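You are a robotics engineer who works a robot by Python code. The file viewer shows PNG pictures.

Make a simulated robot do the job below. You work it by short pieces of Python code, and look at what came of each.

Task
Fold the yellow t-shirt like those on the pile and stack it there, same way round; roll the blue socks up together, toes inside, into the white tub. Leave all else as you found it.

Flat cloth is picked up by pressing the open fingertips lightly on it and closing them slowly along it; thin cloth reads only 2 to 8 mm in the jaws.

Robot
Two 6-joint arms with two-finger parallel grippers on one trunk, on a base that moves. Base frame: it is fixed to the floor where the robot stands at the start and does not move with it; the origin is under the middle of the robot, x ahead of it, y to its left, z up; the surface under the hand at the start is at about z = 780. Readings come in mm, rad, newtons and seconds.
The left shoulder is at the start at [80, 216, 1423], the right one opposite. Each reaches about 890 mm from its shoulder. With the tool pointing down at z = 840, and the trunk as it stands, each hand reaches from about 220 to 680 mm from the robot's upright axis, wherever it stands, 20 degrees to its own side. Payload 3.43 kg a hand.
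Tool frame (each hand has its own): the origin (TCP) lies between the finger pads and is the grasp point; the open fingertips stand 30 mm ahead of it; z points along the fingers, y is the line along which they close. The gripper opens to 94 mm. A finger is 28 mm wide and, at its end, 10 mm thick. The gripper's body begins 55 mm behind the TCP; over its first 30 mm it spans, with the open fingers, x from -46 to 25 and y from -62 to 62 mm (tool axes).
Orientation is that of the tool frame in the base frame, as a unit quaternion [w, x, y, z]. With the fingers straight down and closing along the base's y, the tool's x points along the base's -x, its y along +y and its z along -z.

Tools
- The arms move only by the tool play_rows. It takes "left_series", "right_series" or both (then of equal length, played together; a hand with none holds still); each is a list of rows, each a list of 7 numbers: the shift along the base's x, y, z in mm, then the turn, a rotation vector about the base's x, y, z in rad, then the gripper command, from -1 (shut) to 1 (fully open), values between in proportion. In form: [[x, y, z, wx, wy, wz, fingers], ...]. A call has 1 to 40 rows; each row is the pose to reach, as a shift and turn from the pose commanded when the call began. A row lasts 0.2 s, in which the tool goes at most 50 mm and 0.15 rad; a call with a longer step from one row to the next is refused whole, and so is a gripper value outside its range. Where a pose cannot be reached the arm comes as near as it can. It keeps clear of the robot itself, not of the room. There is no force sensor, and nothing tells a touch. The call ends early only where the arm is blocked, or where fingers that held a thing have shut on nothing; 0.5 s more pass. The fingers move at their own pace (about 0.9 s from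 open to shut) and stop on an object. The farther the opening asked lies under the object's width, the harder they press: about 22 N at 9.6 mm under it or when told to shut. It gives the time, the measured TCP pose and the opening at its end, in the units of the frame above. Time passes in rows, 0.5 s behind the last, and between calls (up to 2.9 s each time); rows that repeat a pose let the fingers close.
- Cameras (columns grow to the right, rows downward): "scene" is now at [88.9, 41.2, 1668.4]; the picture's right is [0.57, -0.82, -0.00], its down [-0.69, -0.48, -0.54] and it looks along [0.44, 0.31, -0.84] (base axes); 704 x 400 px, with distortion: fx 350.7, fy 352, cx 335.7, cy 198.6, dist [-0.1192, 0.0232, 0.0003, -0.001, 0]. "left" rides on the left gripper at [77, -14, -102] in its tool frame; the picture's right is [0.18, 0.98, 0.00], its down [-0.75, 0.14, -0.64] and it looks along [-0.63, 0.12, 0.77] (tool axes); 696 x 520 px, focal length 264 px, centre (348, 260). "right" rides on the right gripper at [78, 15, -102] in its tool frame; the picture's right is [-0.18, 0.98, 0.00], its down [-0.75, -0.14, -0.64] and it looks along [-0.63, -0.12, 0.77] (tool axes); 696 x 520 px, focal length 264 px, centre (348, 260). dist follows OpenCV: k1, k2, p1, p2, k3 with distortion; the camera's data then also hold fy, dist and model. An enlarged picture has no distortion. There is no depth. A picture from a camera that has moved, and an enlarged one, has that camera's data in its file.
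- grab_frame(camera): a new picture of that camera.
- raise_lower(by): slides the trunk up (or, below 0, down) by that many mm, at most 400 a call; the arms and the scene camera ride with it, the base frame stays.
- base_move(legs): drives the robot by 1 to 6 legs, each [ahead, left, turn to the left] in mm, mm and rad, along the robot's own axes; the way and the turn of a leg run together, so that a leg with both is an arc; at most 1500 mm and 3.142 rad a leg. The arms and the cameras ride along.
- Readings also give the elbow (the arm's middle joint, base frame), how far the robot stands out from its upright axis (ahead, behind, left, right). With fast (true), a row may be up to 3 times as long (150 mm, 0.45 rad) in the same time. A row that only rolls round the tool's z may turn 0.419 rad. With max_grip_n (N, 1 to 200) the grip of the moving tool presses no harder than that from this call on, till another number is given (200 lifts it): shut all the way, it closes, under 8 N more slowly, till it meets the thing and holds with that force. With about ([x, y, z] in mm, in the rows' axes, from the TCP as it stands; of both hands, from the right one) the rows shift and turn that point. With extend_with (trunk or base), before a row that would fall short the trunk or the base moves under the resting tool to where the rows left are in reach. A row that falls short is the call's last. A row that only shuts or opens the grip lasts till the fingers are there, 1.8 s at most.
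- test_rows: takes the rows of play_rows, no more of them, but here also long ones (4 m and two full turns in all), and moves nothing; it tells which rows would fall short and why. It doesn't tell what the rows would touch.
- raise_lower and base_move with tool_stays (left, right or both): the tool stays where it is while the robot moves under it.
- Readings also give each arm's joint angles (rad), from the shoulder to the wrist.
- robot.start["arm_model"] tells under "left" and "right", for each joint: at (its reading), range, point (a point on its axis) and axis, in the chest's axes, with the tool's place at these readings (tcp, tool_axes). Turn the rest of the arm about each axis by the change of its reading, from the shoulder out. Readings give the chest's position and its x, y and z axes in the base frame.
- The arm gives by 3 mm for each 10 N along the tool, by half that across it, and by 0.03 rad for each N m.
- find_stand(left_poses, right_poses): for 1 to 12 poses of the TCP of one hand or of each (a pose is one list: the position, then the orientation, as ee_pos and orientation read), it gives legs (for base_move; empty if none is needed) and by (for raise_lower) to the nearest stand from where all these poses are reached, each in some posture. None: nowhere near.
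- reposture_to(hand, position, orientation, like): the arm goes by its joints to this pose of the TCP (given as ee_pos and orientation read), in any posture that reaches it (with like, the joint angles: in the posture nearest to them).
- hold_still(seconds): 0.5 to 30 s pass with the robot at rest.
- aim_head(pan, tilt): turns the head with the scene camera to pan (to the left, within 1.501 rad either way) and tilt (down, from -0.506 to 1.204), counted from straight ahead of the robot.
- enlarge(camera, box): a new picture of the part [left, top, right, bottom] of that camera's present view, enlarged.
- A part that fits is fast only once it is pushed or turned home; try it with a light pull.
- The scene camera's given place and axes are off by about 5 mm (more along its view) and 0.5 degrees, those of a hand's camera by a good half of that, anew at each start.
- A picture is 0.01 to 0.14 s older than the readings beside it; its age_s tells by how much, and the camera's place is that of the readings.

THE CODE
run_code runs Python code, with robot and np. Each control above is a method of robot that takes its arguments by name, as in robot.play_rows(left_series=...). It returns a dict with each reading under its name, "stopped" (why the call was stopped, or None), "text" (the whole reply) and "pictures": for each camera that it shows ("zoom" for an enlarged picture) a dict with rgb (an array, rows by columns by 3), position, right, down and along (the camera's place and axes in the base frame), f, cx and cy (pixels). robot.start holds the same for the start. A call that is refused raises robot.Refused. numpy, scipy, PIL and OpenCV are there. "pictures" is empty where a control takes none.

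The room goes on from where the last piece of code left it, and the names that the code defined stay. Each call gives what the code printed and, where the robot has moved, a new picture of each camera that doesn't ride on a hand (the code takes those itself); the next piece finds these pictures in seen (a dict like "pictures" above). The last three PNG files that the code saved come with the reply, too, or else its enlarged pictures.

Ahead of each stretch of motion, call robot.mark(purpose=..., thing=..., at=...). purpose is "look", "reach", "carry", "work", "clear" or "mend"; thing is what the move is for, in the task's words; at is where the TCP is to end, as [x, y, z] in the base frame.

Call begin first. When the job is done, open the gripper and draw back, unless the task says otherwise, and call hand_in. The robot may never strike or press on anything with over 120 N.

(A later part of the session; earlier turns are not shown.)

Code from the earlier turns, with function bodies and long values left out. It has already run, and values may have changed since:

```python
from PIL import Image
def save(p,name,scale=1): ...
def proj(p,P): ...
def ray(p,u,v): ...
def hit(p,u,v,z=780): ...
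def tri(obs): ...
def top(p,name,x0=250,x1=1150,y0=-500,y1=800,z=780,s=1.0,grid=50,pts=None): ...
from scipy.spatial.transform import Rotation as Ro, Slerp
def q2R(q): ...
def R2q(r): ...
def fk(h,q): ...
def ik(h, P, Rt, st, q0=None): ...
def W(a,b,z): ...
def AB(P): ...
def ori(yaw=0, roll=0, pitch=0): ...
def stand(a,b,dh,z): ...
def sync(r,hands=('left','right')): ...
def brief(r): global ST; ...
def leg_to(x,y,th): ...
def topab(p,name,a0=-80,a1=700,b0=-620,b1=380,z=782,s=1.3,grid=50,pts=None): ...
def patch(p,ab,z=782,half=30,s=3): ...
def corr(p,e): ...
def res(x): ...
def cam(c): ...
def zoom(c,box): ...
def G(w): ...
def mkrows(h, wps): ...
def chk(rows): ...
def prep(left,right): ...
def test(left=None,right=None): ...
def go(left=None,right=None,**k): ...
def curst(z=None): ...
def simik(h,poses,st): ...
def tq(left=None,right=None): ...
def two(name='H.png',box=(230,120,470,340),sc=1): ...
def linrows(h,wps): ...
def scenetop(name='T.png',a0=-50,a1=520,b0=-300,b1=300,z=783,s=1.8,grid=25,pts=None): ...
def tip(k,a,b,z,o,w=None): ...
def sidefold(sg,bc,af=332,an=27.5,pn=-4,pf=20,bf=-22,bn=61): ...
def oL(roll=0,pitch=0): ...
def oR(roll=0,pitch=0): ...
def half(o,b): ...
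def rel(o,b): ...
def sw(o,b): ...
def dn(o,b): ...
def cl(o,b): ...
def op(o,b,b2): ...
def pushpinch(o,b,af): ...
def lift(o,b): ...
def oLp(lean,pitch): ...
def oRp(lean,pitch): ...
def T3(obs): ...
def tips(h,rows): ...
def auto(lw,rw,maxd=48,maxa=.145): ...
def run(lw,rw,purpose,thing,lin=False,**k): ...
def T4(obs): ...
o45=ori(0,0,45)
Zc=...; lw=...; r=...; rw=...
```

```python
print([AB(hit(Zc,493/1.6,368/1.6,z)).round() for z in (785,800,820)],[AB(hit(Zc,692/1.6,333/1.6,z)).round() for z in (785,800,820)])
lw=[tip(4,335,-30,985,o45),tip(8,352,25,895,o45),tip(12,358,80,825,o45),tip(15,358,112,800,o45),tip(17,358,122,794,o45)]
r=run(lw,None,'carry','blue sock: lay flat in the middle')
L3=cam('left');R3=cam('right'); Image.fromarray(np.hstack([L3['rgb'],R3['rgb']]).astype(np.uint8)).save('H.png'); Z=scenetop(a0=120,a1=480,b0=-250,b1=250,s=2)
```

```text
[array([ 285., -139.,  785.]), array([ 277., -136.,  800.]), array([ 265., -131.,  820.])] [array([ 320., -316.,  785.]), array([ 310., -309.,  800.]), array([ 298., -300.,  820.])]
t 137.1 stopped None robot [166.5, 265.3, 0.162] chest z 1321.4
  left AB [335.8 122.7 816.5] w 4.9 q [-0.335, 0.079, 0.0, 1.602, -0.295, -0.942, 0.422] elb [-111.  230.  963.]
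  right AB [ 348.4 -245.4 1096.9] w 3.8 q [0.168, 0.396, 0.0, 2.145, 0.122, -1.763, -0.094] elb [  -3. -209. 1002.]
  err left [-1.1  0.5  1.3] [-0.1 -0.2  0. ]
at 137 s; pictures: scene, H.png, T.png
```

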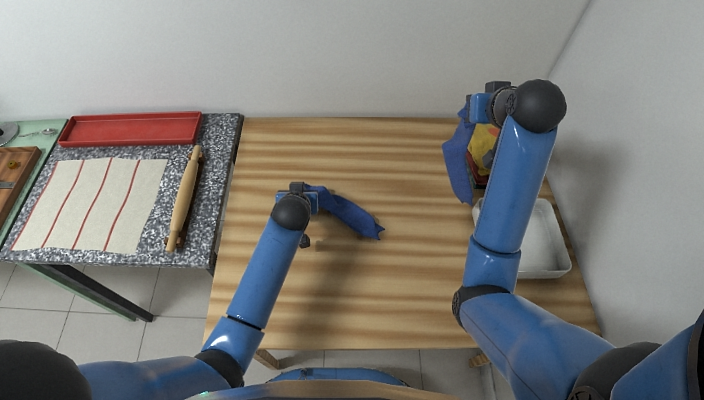

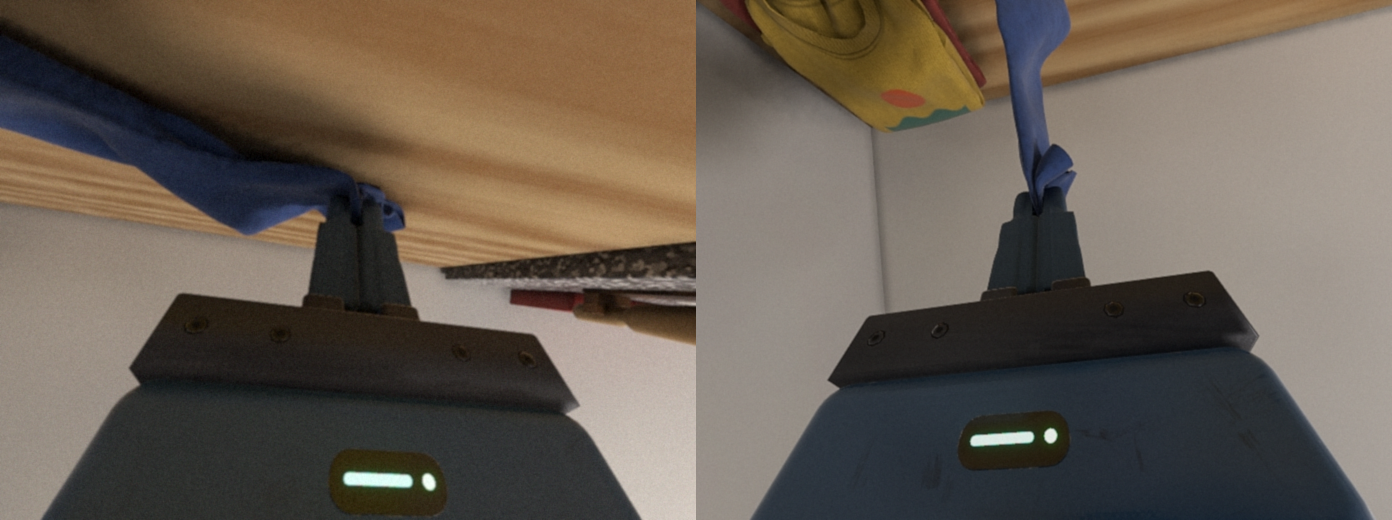

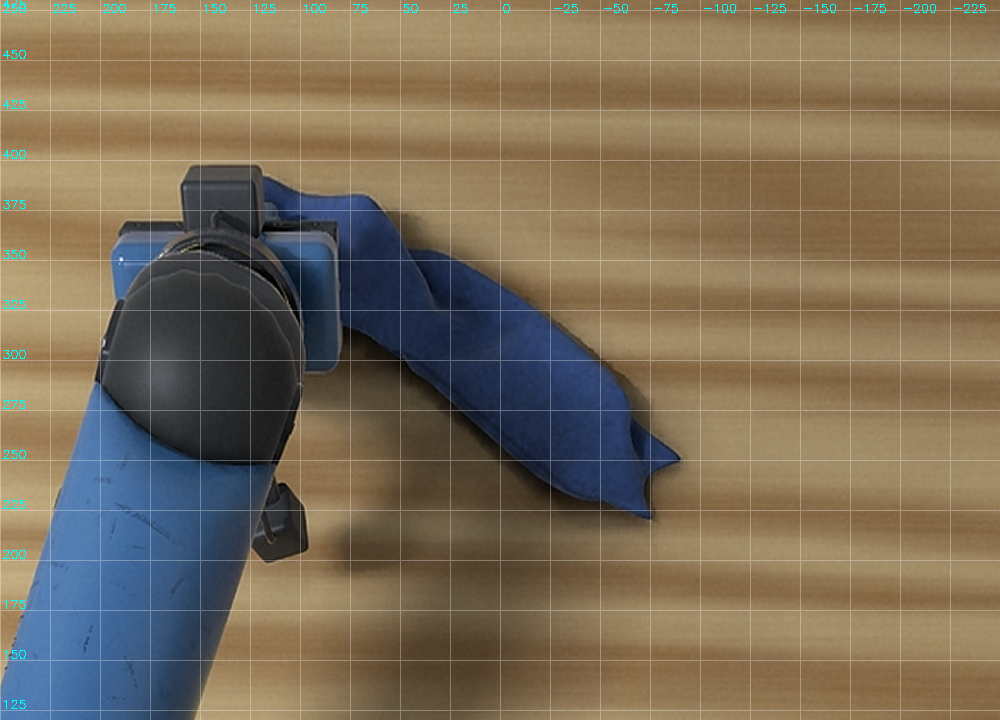

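```python
def oy(yaw,roll=0,pitch=0): return Ro.from_euler('z',np.radians(yaw))*ori(0,roll,pitch)
o2=oy(22,0,45)
lw=[tip(2,335,128,799,oy(9,0,45)),tip(5,300,131,797,o2),tip(6,300,131,792.3,o2),tip(7,299,133,792.3,o2,9),tip(11,292,150,792.3,o2,46),tip(13,285,153,822,o2,50)]
r=run(lw,None,'clear','blue sock: flatten and let go',lin=True)
L3=cam('left'); save(L3,'L.png',1.2)
lw=[tip(4,290,240,880,oy(10,0,52),60),tip(9,330,290,930,oy(0,0,65),70)]
rw=[tip(4,330,-170,1078,oy(8,0,45)),tip(9,290,-70,1062,oy(20,0,45))]
r=run(lw,rw,'carry','second blue sock: onto the first')
Z=scenetop(a0=120,a1=480,b0=-250,b1=250,s=2); L3=cam('left'); R3=cam('right'); Image.fromarray(np.hstack([L3['rgb'],R3['rgb']]).astype(np.uint8)).save('H.png')
```

```text
t 140.2 stopped None robot [166.5, 265.3, 0.162] chest z 1321.4
  left AB [264.4 146.1 843.7] w 49.4 q [-0.48, -0.042, 0.0, 1.822, -0.602, -1.258, 0.901] elb [-153.  241.  958.]
  right AB [ 348.5 -245.5 1096.9] w 3.8 q [0.168, 0.396, 0.0, 2.145, 0.122, -1.763, -0.094] elb [  -3. -209. 1002.]
  err left [-1.1  0.8  0.5] [-0.2 -0.5 -0.2]
t 142.8 stopped None robot [166.5, 265.3, 0.162] chest z 1321.4
  left AB [302.  291.1 944.2] w 70.5 q [0.145, -0.157, 0.0, 2.072, 0.187, -0.785, -0.19] elb [-193.  249.  958.]
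  right AB [ 269.8  -77.3 1083.9] w 3.8 q [-0.176, 0.222, 0.0, 2.375, 0.127, -1.813, -0.093] elb [ -61. -160.  976.]
  err left [-1.   1.   1.5] [-0.1 -0.3 -0.2]
  err right [-0.3 -0.1  0.7] [ 0.2 -0.2 -0.2]
at 144 s; pictures: scene, L.png, T.png, H.png
```

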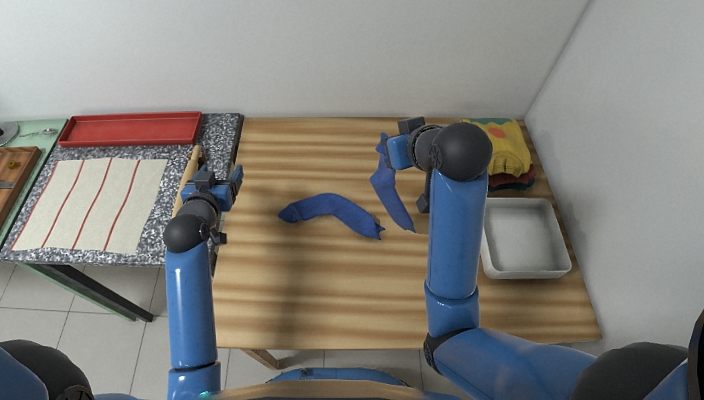

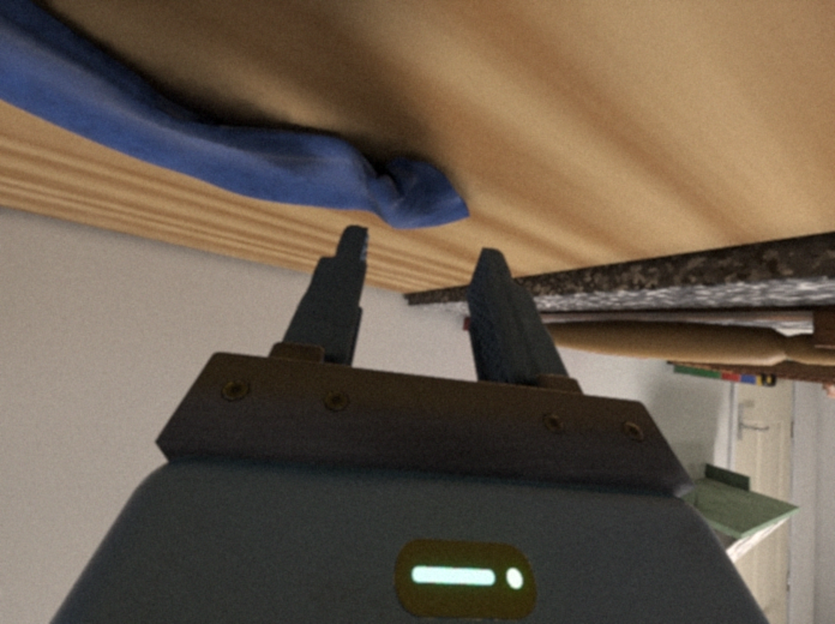

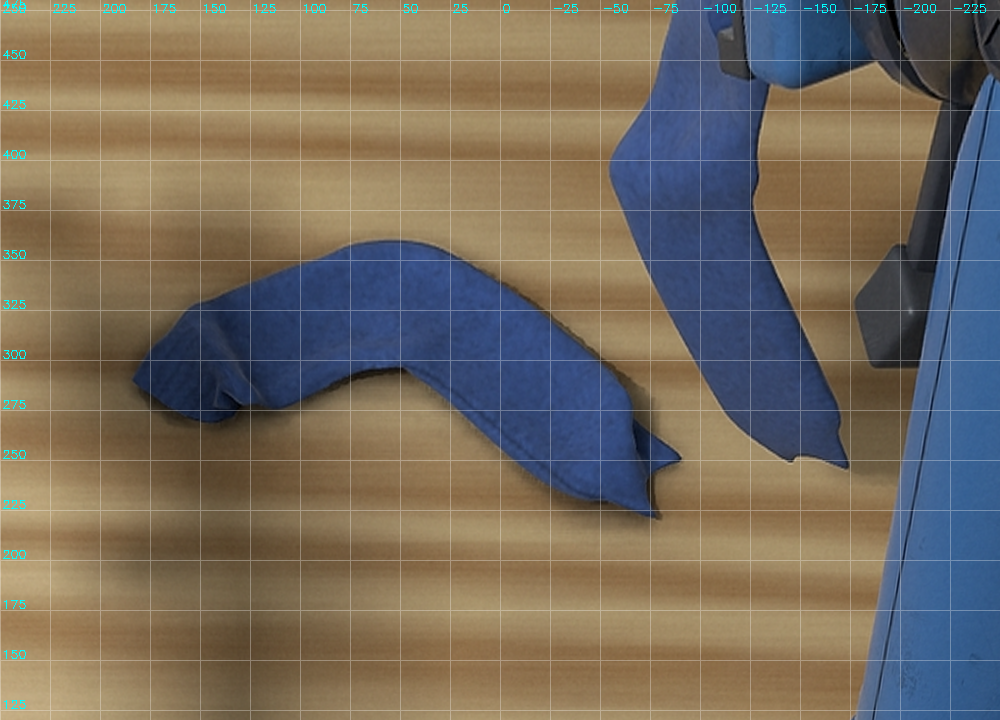

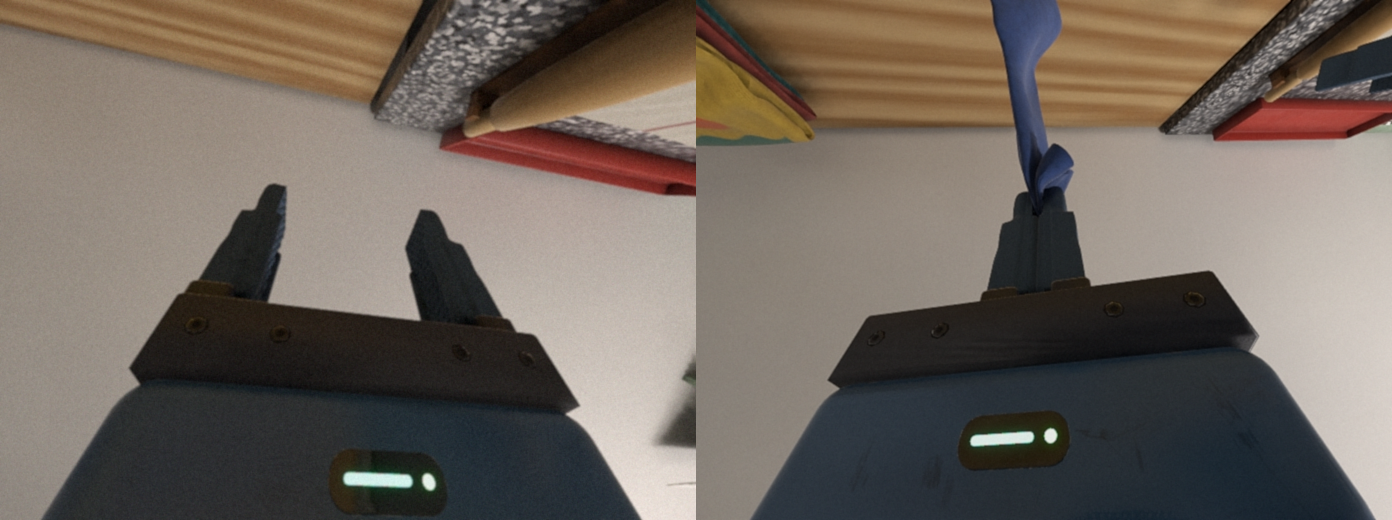

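```python
Zc=zoom('scene',(265,180,395,250)); save(Zc,'Zc0.png',1.6)
rw=[tip(3,283,-15,1055,oy(22,0,45)),tip(7,305,12,975,oy(22,0,45)),tip(11,322,55,890,oy(22,0,45)),tip(15,312,103,830,oy(22,0,45)),tip(18,301,129,803,oy(22,0,45))]
r=run(None,rw,'carry','second blue sock: onto the first')
Z=scenetop(a0=120,a1=480,b0=-250,b1=250,s=2); R3=cam('right'); save(R3,'R.png',1.3)
```

```text
t 149.4 stopped None robot [166.5, 265.3, 0.162] chest z 1321.4
  left AB [302.  291.3 944. ] w 70.5 q [0.143, -0.157, 0.0, 2.072, 0.185, -0.787, -0.19] elb [-193.  249.  958.]
  right AB [281.6 121.7 824.7] w 3.8 q [-0.66, 0.136, 0.0, 1.557, -0.241, -0.939, 0.34] elb [-107. -127.  968.]
  err right [0.2 0.7 0.5] [ 0.  -0.1 -0.1]
at 150 s; pictures: scene, Zc0.png, T.png, R.png
```

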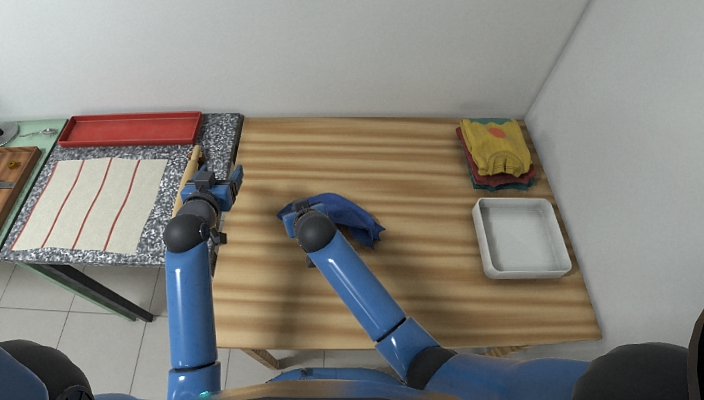

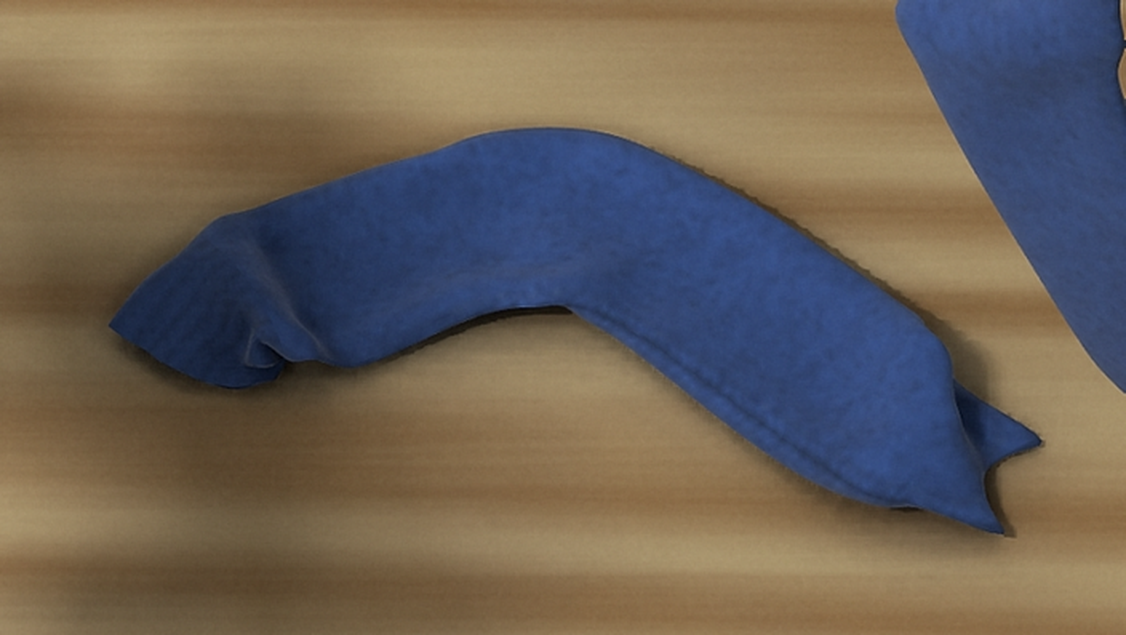

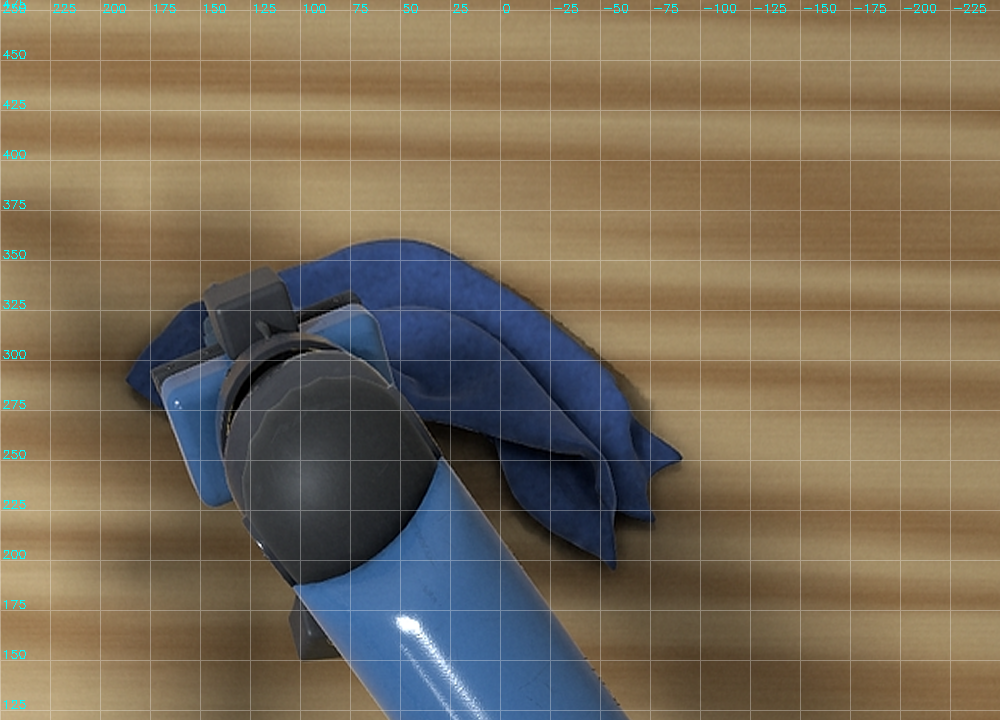

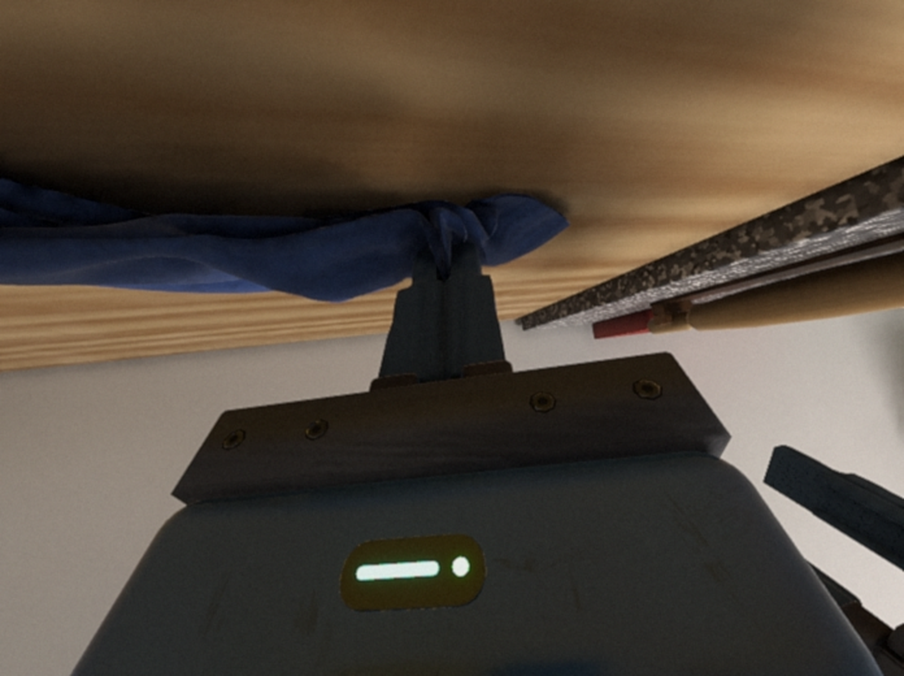

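```python
rw=[tip(2,311,133,799,o2),tip(3,311,133,794.5,o2),tip(4,310,135,794.5,o2,9),tip(8,303,152,794.5,o2,48),tip(10,300,156,822,oy(22,0,42),56)]
r=run(None,rw,'work','second blue sock: lay the cuff on the first',lin=True)
rw=[tip(7,292,168,822,oy(24,6,4),70)]
r=run(None,rw,'reach','both blue socks: cuffs')
Z=scenetop(a0=120,a1=480,b0=-250,b1=250,s=2); R3=cam('right'); save(zoom('right',(100,60,560,330)),'R.png',1.5); topab(R3,'TR.png',220,380,40,230,788,5,10)
```

```text
t 152.0 stopped None robot [166.5, 265.3, 0.162] chest z 1321.4
  left AB [302.  291.3 944. ] w 70.5 q [0.143, -0.157, 0.0, 2.072, 0.187, -0.785, -0.19] elb [-193.  249.  958.]
  right AB [280.8 148.6 844.5] w 55.6 q [-0.705, 0.204, 0.0, 1.553, -0.241, -1.058, 0.358] elb [ -91. -109.  974.]
  err right [-0.6  0.1  0.2] [ 0.2 -0.1  0. ]
t 153.8 stopped None robot [166.5, 265.3, 0.162] chest z 1321.4
  left AB [302.1 291.3 943.9] w 70.5 q [0.143, -0.157, 0.0, 2.072, 0.185, -0.785, -0.19] elb [-193.  249.  958.]
  right AB [291.6 164.7 852.2] w 69.7 q [-0.609, 0.62, 0.0, 1.091, 0.091, -1.618, 0.187] elb [  24.  -43. 1048.]
  err right [0.2 0.4 0.4] [ 0.1 -0.2  0.1]
at 154 s; pictures: scene, T.png, R.png, TR.png
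```

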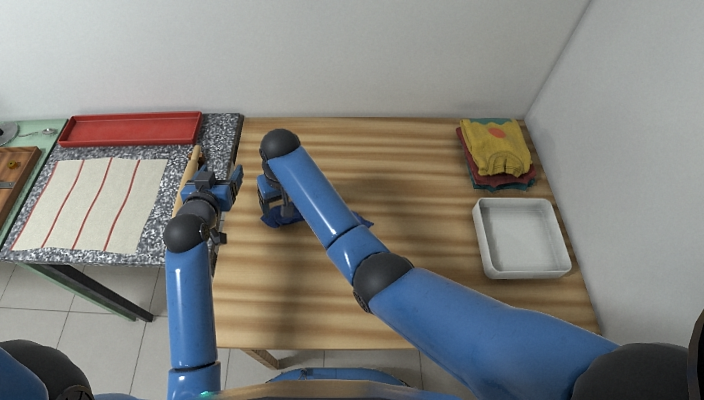

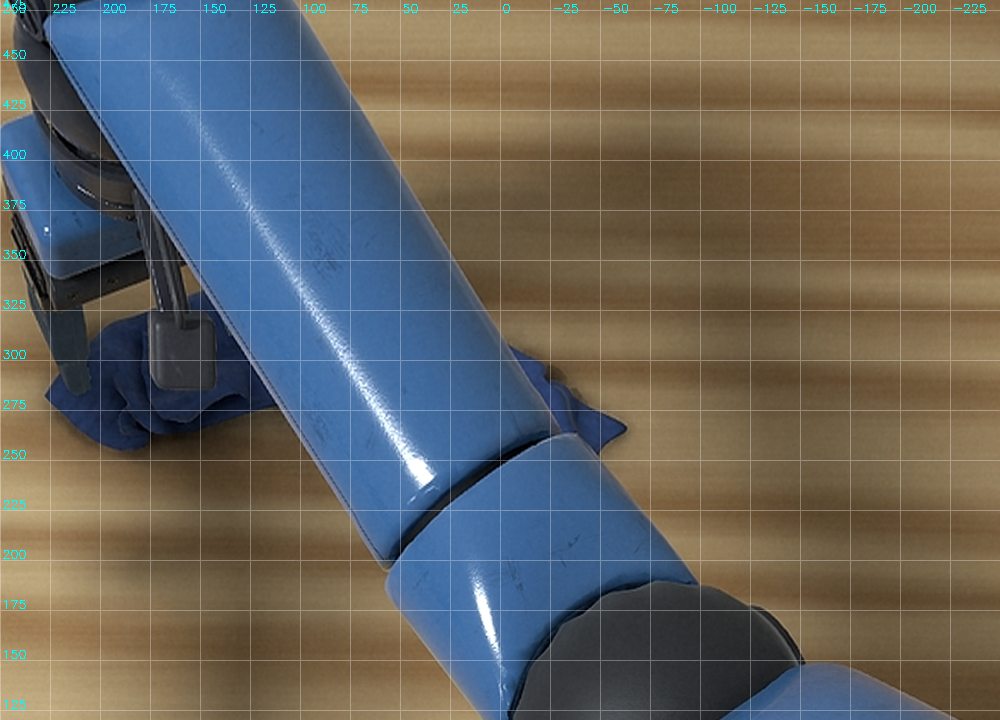

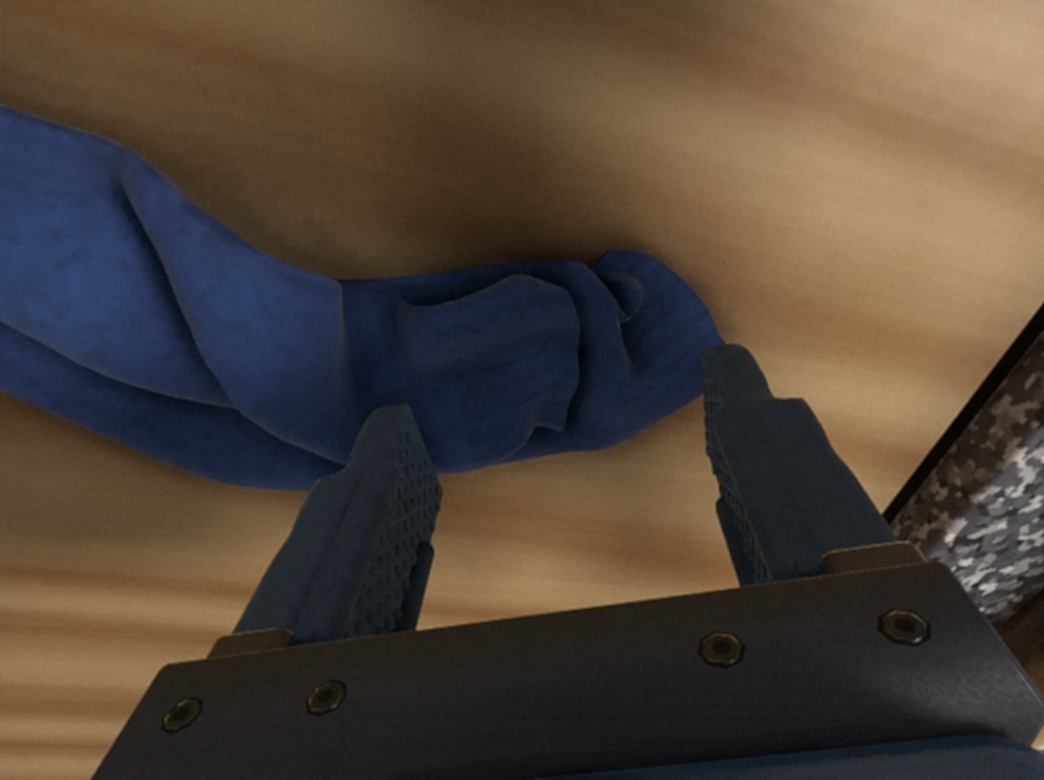

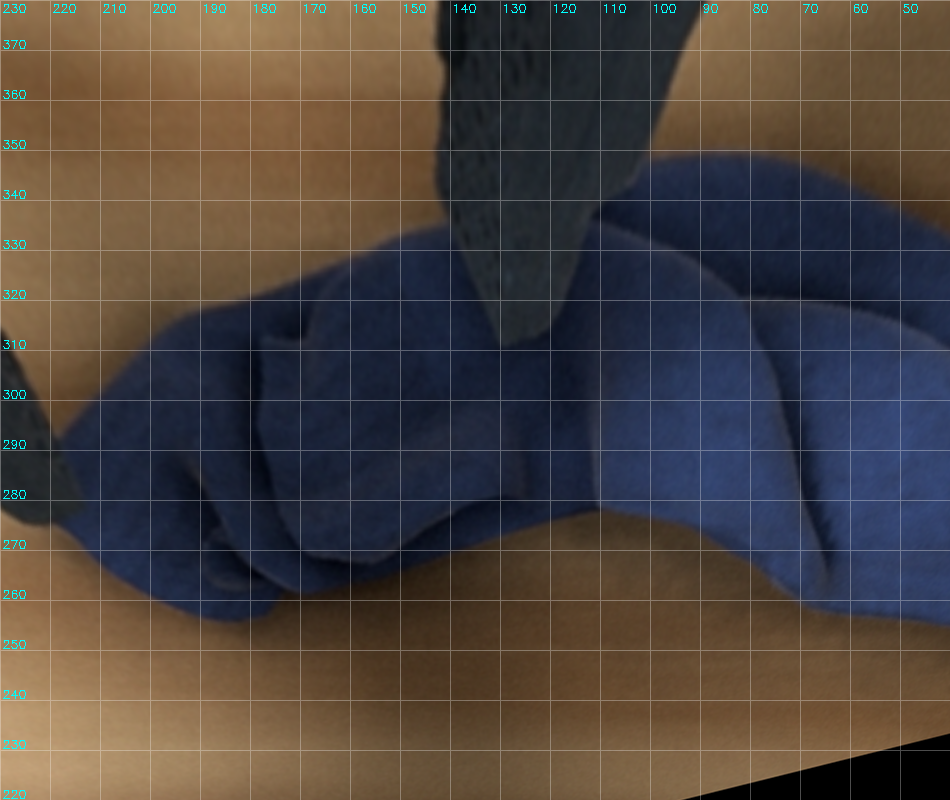

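```python
e=np.array([-np.sin(np.radians(13)),np.cos(np.radians(13))]); Pin=np.array([299,142.])
def pp(k,s_in,w,z,roll,cmd=None):
    c=Pin+e*(s_in+w/2); return tip(k,c[0],c[1],z,oy(13,roll,4),w if cmd is None else cmd)
rw=[pp(3,0,90,808,-2.3),pp(6,0,90,782.2,-2.3),pp(7,2,86,782.2,-2.3),pp(10,26,60,782.2,-3.3),pp(13,27,34,782.2,-5),pp(16,27,10,782.2,-7,8),pp(17,27,8,782.2,-7,0),pp(18,27,8,782.2,-7,0)]
r=run(None,rw,'work','both blue socks: pinch the cuffs together',lin=True)
save(zoom('right',(100,60,560,330)),'R.png',1.5)
```

```text
NOT RUN: right hand would fall short: row 10 (row 10: the arm would meet the other arm; short by 5.0 mm and 0.0 rad; another posture of the arm reaches the last pose; with extend_with the robot looks for a place from which the rows are in reach)
at 154 s; pictures: scene, R.png
```

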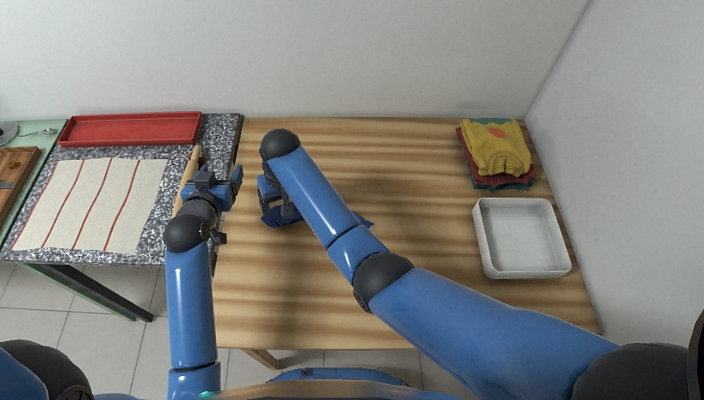

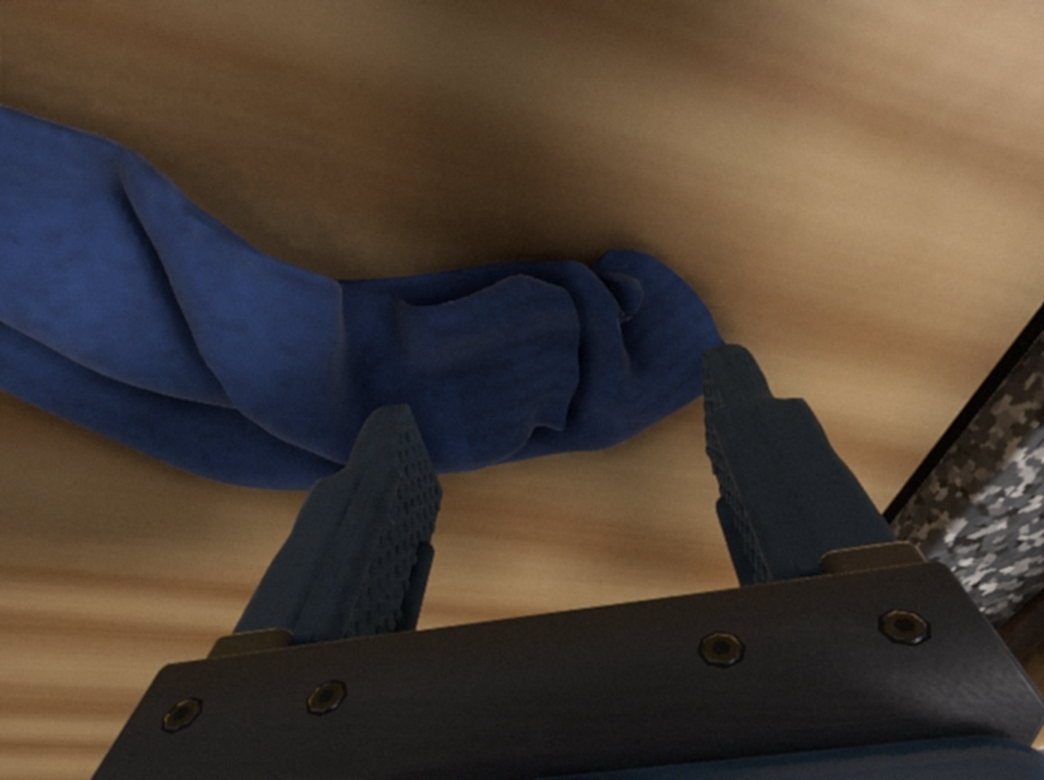

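```python
def spin(o,deg): return o*Ro.from_euler('z',np.radians(deg))
lw=[tip(6,285,335,985,spin(oy(5,0,78),20),70),tip(18,270,335,1000,spin(oy(6,0,84),100),70)]
st=curst(); simik('left',[(w[1],w[2]) for w in lw],st)
r=run(lw,rw,'work','both blue socks: pinch the cuffs together',lin=True)
save(zoom('right',(100,60,560,330)),'R.png',1.5)
```

```text
left [256. 332. 991.] e 0.0 [ 0.27 -0.31  2.21  0.33 -0.57 -0.67] elb [-245.  232.  965.] wr [  56.  315. 1034.]
   left [ 240.  332. 1003.] e 0.0 [ 0.28 -0.37  2.23  0.42 -0.43 -2.14] elb [-266.  226.  970.] wr [  38.  311. 1025.]
t 157.9 stopped None robot [166.5, 265.3, 0.162] chest z 1321.4
  left AB [ 239.4  333.  1004.4] w 70.5 q [0.283, -0.37, 0.0, 2.236, 0.417, -0.44, -2.145] elb [-266.  225.  970.]
  right AB [289.2 176.5 813.8] w 8.1 q [-0.707, 0.728, 0.0, 0.777, -0.138, -1.497, 0.489] elb [  30.   -6. 1075.]
  err left [-1.1  1.   1.3] [-0.2  0.3 -0. ]
  err right [-0.2  1.2  1.9] [ 0.2  0.1 -0. ]
at 158 s; pictures: scene, R.png
```

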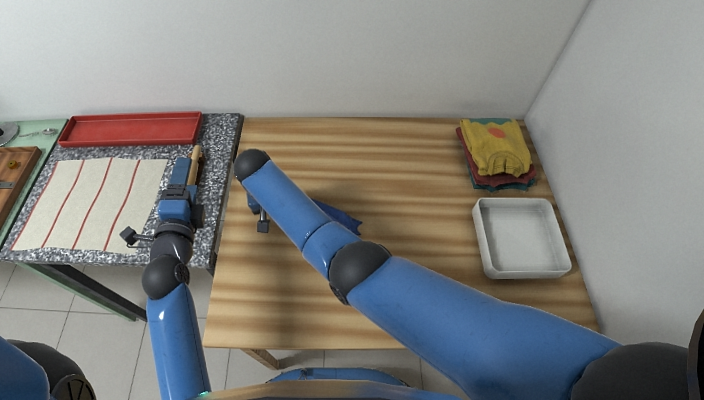

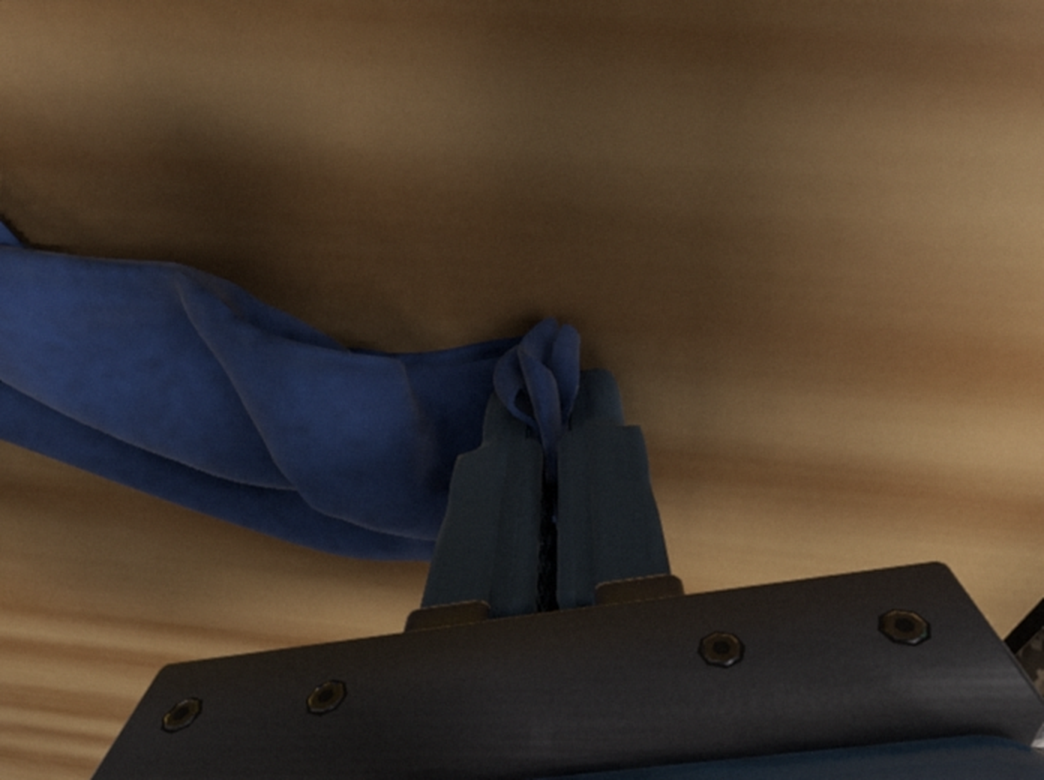

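```python
rw=[tip(4,300,140,860,oy(11,6,5)),tip(9,335,85,990,oy(3,32,6)),tip(14,385,75,1120,oy(-6,58,5)),tip(19,410,85,1205,oy(-10,76,3))]
lw=[tip(8,250,300,995,spin(oy(4,0,84),120),74),tip(19,235,175,985,spin(oy(-6,0,80),165),84)]
st=curst(); simik('right',[(w[1],w[2]) for w in rw],st); simik('left',[(w[1],w[2]) for w in lw],st)
r=run(lw,rw,'carry','both blue socks: hang them to roll from the toes')
L3=cam('left'); R3=cam('right'); save(L3,'L.png',1.3); save(R3,'R.png',1.0); Zc=zoom('scene',(200,20,440,280)); save(Zc,'Zc.png',1.8)
```

```text
right [298. 136. 890.] e 0.0 [-0.57  0.58  1.28  0.07 -1.74  0.38] elb [  19.  -57. 1039.] wr [ 285.  112. 1093.]
   right [ 333.   69. 1015.] e 0.0 [-0.28  0.59  1.58  0.55 -1.88  0.44] elb [  48. -117. 1040.] wr [ 321.  -40. 1188.]
   right [ 381.   50. 1136.] e 0.0 [-0.11  0.71  1.56  0.98 -1.74  0.62] elb [  87. -151. 1070.] wr [ 353. -122. 1244.]
   right [ 405.   56. 1212.] e 0.0 [-0.08  0.76  1.51  1.22 -1.53  0.68] elb [ 101. -159. 1086.] wr [ 367. -139. 1262.]
   left [220. 298. 998.] e 0.0 [ 0.17 -0.45  2.26  0.28 -0.36 -2.36] elb [-296.  231.  979.] wr [  17.  284. 1020.]
   left [206. 178. 990.] e 0.0 [-0.28 -0.47  2.29 -0.41 -0.47 -2.48] elb [-299.  289.  982.] wr [   5.  199. 1026.]
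t 162.4 stopped None robot [166.5, 265.3, 0.162] chest z 1321.4
  left AB [205.  178.8 991.2] w 84.5 q [-0.281, -0.473, 0.0, 2.304, -0.398, -0.476, -2.489] elb [-300.  289.  982.]
  right AB [ 404.9   56.8 1212.4] w 7.3 q [-0.08, 0.763, 0.0, 1.51, 1.216, -1.531, 0.688] elb [ 101. -159. 1085.]
  err left [-0.7  0.6  1. ] [-0.   0.4  0.1]
  err right [0.3 0.4 0.2] [ 0.2  0.1 -0.1]
at 163 s; pictures: scene, L.png, R.png, Zc.png
```

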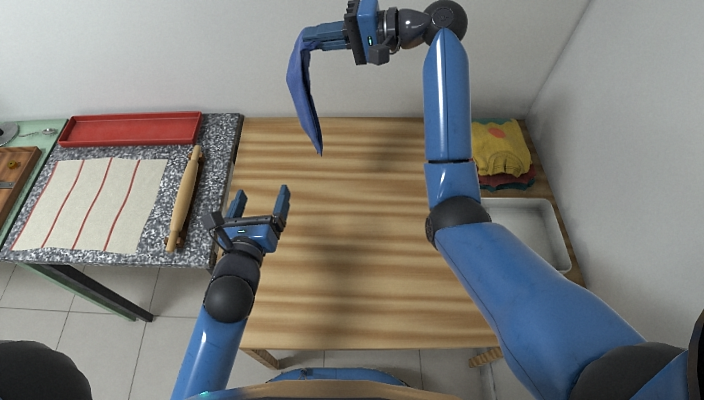

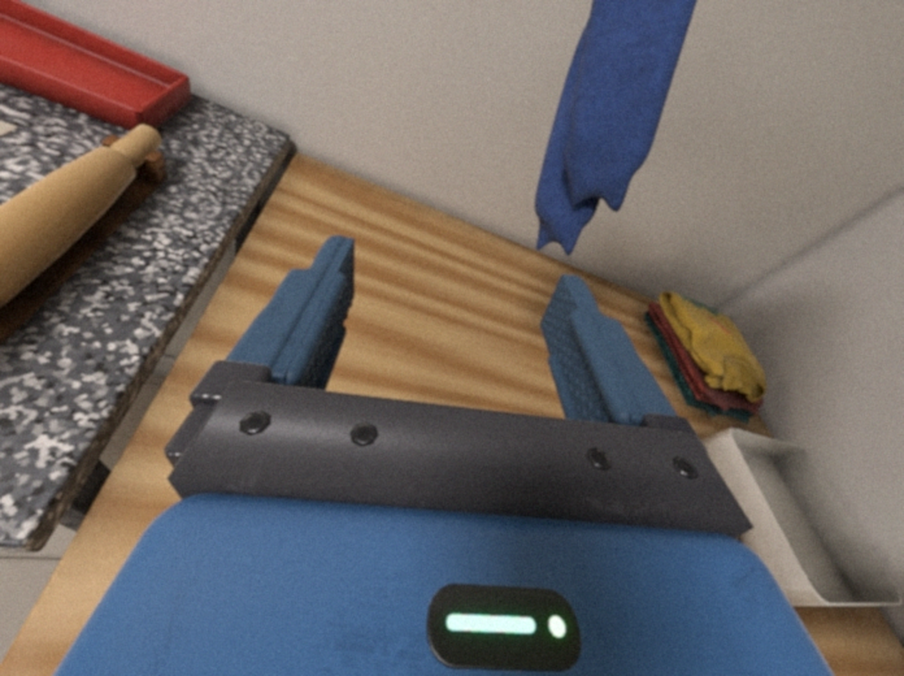

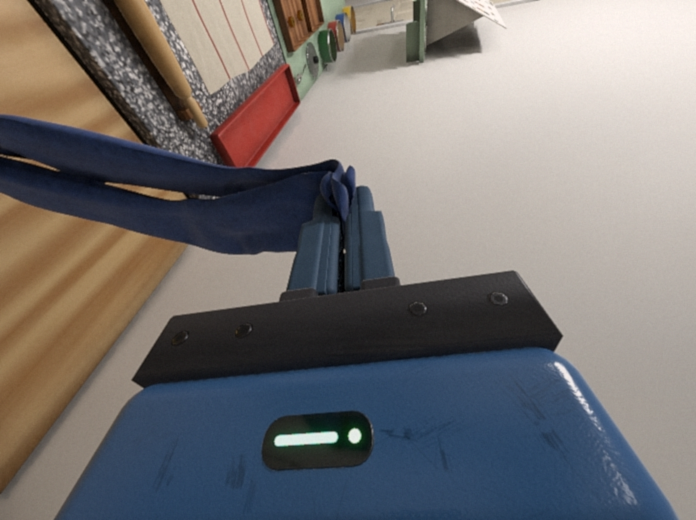

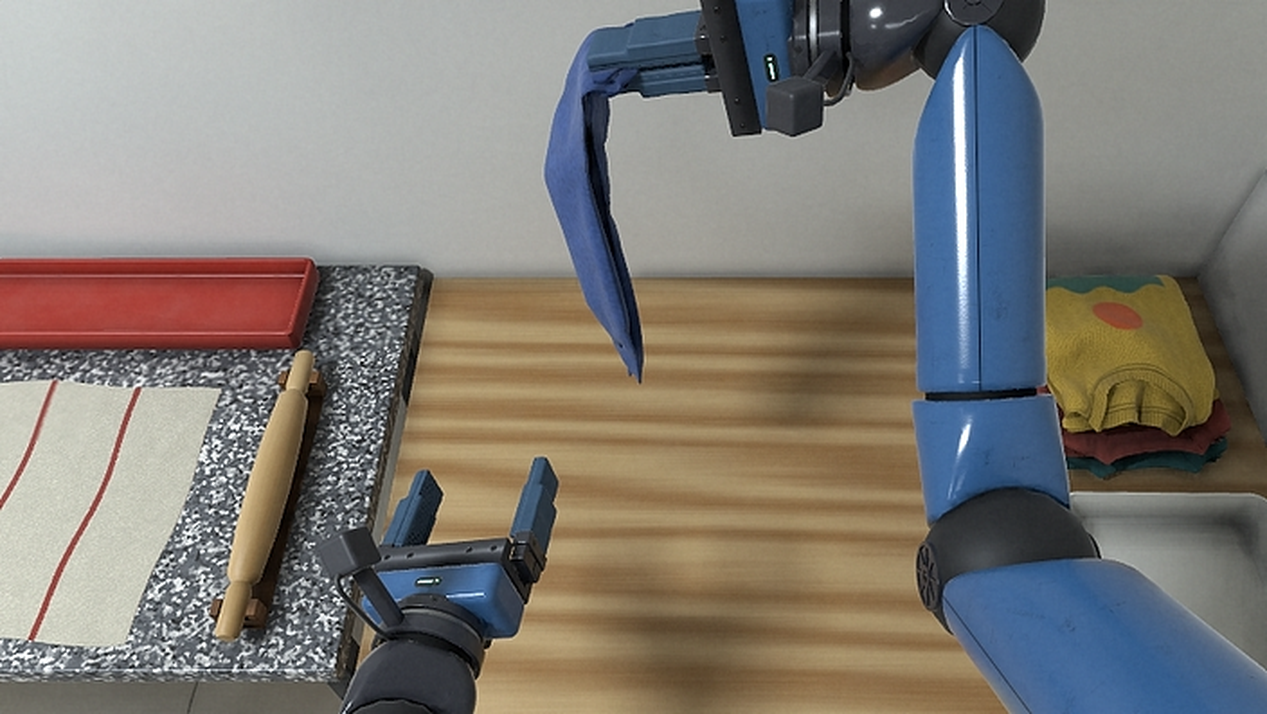

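```python
Za=zoom('left',(370,0,560,210)); save(Za,'Za.png',1.5)
Zb=zoom('scene',(280,80,345,165)); save(Zb,'Zb.png',1.8)
print(AB(Za['position']).round(),AB(Zb['position']).round())
```

```text
[ 124.  222. 1080.] [-153.   36. 1565.]
at 163 s; pictures: Za.png, Zb.png
```

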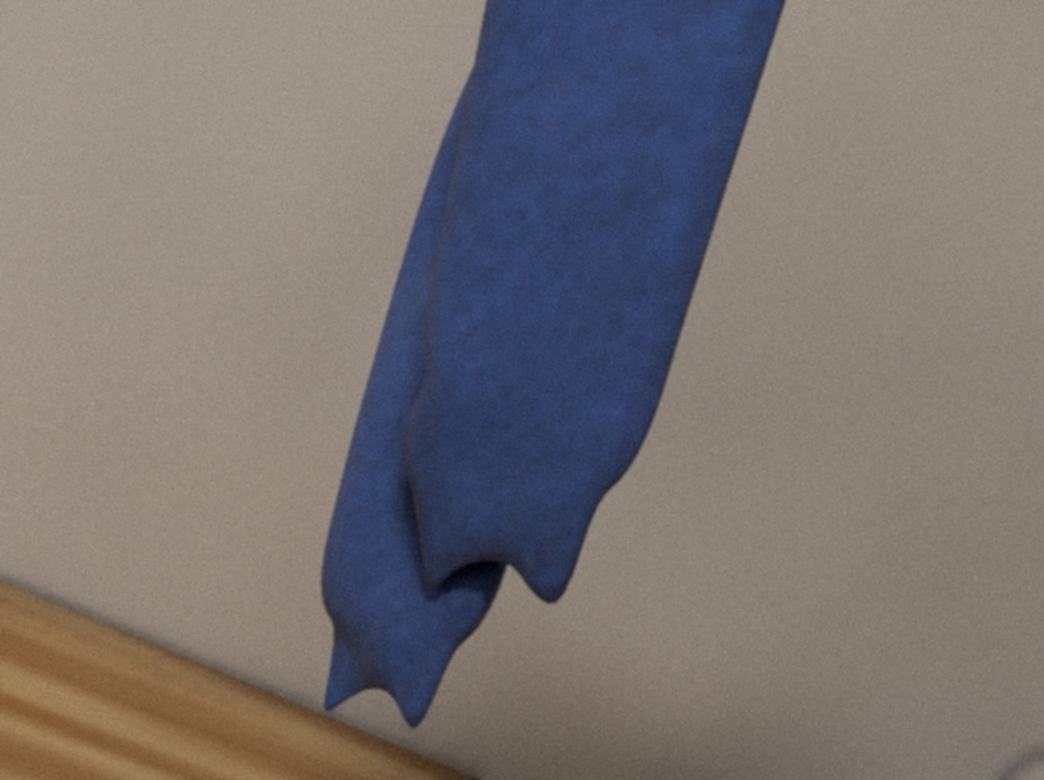

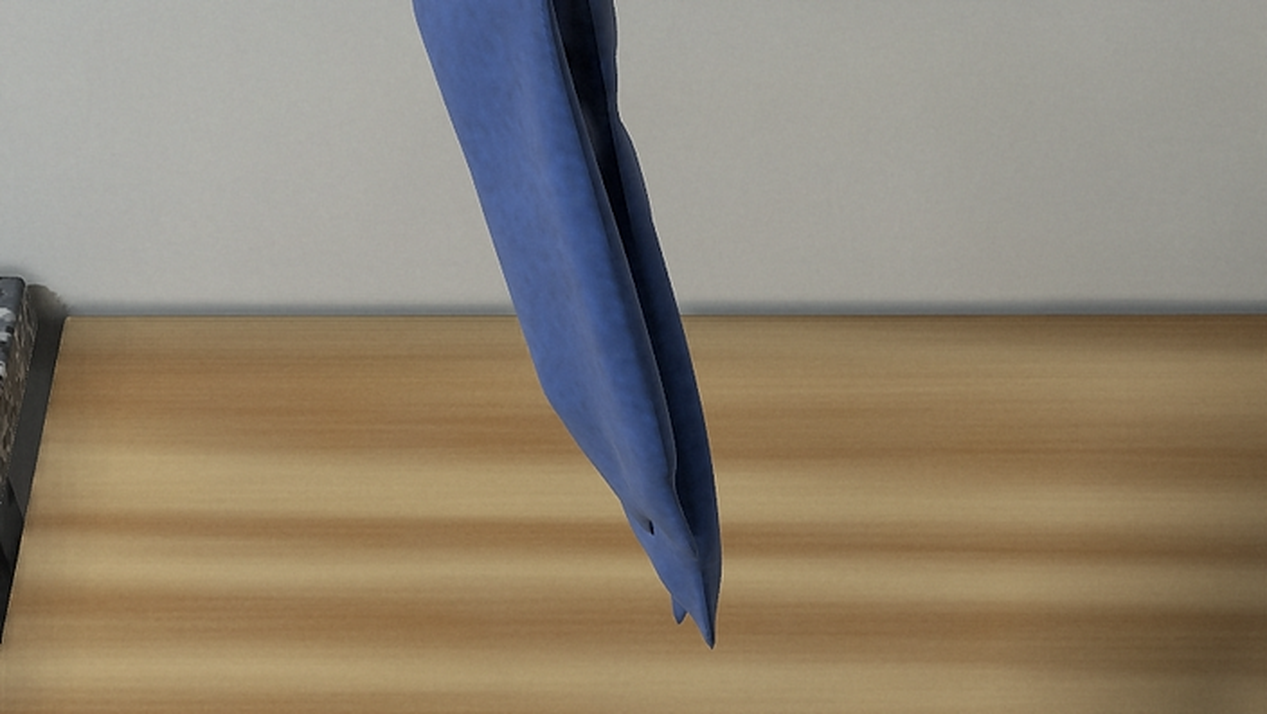

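```python
for n,(u1,v1),(u2,v2) in [('s1 near',(552,602),(697,560)),('s1 far',(432,592),(650,530)),('s2 near',(416,726),(712,648)),('s2 far',(328,710),(678,624)),('s1 near wide',(640,445),(676,470)),('s1 far wide',(408,425),(548,398))]:
    print(n,T4([(Za,1.5,u1,v1),(Zb,1.8,u2,v2)]))
# edge points higher up: nearest approach of the left ray to the scene edge
def edge(uv,seg):
    best=None
    for t in np.linspace(0,1,101):
        q=np.array(seg[0])*(1-t)+np.array(seg[1])*t
        X,e_=T4([(Za,1.5,*uv),(Zb,1.8,*q)])
        if best is None or e_<best[1]: best=(X,e_,t)
    return best
print('near edge',edge((782,2),[(545,-30),(668,420)]),edge((715,220),[(545,-30),(668,420)]))
print('far edge',edge((485,5),[(395,-60),(548,398)]),edge((438,260),[(395,-60),(548,398)]))
```

```text
s1 near (array([ 327.1,   67.9, 1011. ]), np.float64(4.9))
s1 far (array([351.8,  80.7, 992.9]), np.float64(1.5))
s2 near (array([337. ,  65.8, 964.3]), np.float64(4.4))
s2 far (array([360.8,  76.3, 945.4]), np.float64(4.0))
s1 near wide (array([ 330.5,   73.5, 1042.7]), np.float64(13.4))
s1 far wide (array([ 371.9,  105. , 1018.8]), np.float64(3.2))
near edge (array([ 373. ,   89.4, 1105.8]), np.float64(0.6), np.float64(0.36)) (array([ 356.7,   81.5, 1077.9]), np.float64(0.2), np.float64(0.67))
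far edge (array([ 410.4,  126.7, 1082.8]), np.float64(0.7), np.float64(0.35000000000000003)) (array([ 386.5,  114.1, 1045.6]), np.float64(0.7), np.float64(0.75))
at 163 s; pictures: none, as the robot has not moved
```

```python
Bt0=np.array([410,85,1205.]); Bt1=np.array([412,85,1195.]); Rz=Ro.from_euler('z',np.radians(-32))
mv=lambda p: Bt1+Rz.apply(np.array(p,float)-Bt0)
print([mv(p).round() for p in [(327,68,1011),(352,81,993),(337,66,964),(357,81.5,1078),(373,89,1106)]])
oA=spin(oy(-4,0,60),177); wv=np.array([np.cos(np.radians(-4))*.866,np.sin(np.radians(-4))*.866,-.5])
P=mv((345,76,1058))-35*wv; print(P.round())
rw=[tip(10,*Bt1,oy(-42,76,3))]
lw=[tip(10,*P,oA,60)]
st=curst(); simik('right',[(w[1],w[2]) for w in rw],st); simik('left',[(w[1],w[2]) for w in lw]+[tip(0,*(P+55*wv-[0,0,55]),oA)[1:3]],st)
r=run(lw,rw,'reach','both blue socks: toes')
Za=zoom('left',(200,0,560,330)); save(Za,'Za.png',1.5)
Zb=zoom('scene',(250,20,400,190)); save(Zb,'Zb.png',1.8); save(cam('right'),'R.png')
```

```text
[array([ 333.,  115., 1001.]), array([361., 112., 983.]), array([340., 108., 954.]), array([ 365.,  110., 1068.]), array([ 383.,  108., 1096.])]
[ 322.  114. 1066.]
   right [ 392.   64. 1202.] e 0.0 [-0.23  0.53  1.93  0.62 -1.25  1.13] elb [  35. -132. 1028.] wr [ 257.  -82. 1252.]
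   left [ 296.  116. 1080.] e 0.0 [-0.4   0.12  2.31 -0.29 -1.41 -2.87] elb [-98. 220. 967.] wr [ 119.  128. 1183.]
   left [343. 112. 998.] e 0.0 [-0.35  0.1   2.03 -0.28 -1.11 -2.82] elb [-105.  226.  965.] wr [ 166.  125. 1100.]
t 165.7 stopped None robot [166.5, 265.3, 0.162] chest z 1321.4
  left AB [ 295.2  116.2 1081.9] w 59.4 q [-0.396, 0.129, 0.0, 2.311, -0.29, -1.431, -2.873] elb [-96. 220. 967.]
  right AB [ 392.4   64.4 1202.8] w 7.3 q [-0.227, 0.531, 0.0, 1.936, 0.618, -1.253, 1.134] elb [  35. -132. 1028.]
  err left [-0.8  0.3  1.4] [-0.1  0.4  0.2]
  err right [0.1 0.8 0.6] [-0.   0.   0.1]
at 166 s; pictures: scene, Za.png, Zb.png, R.png
```

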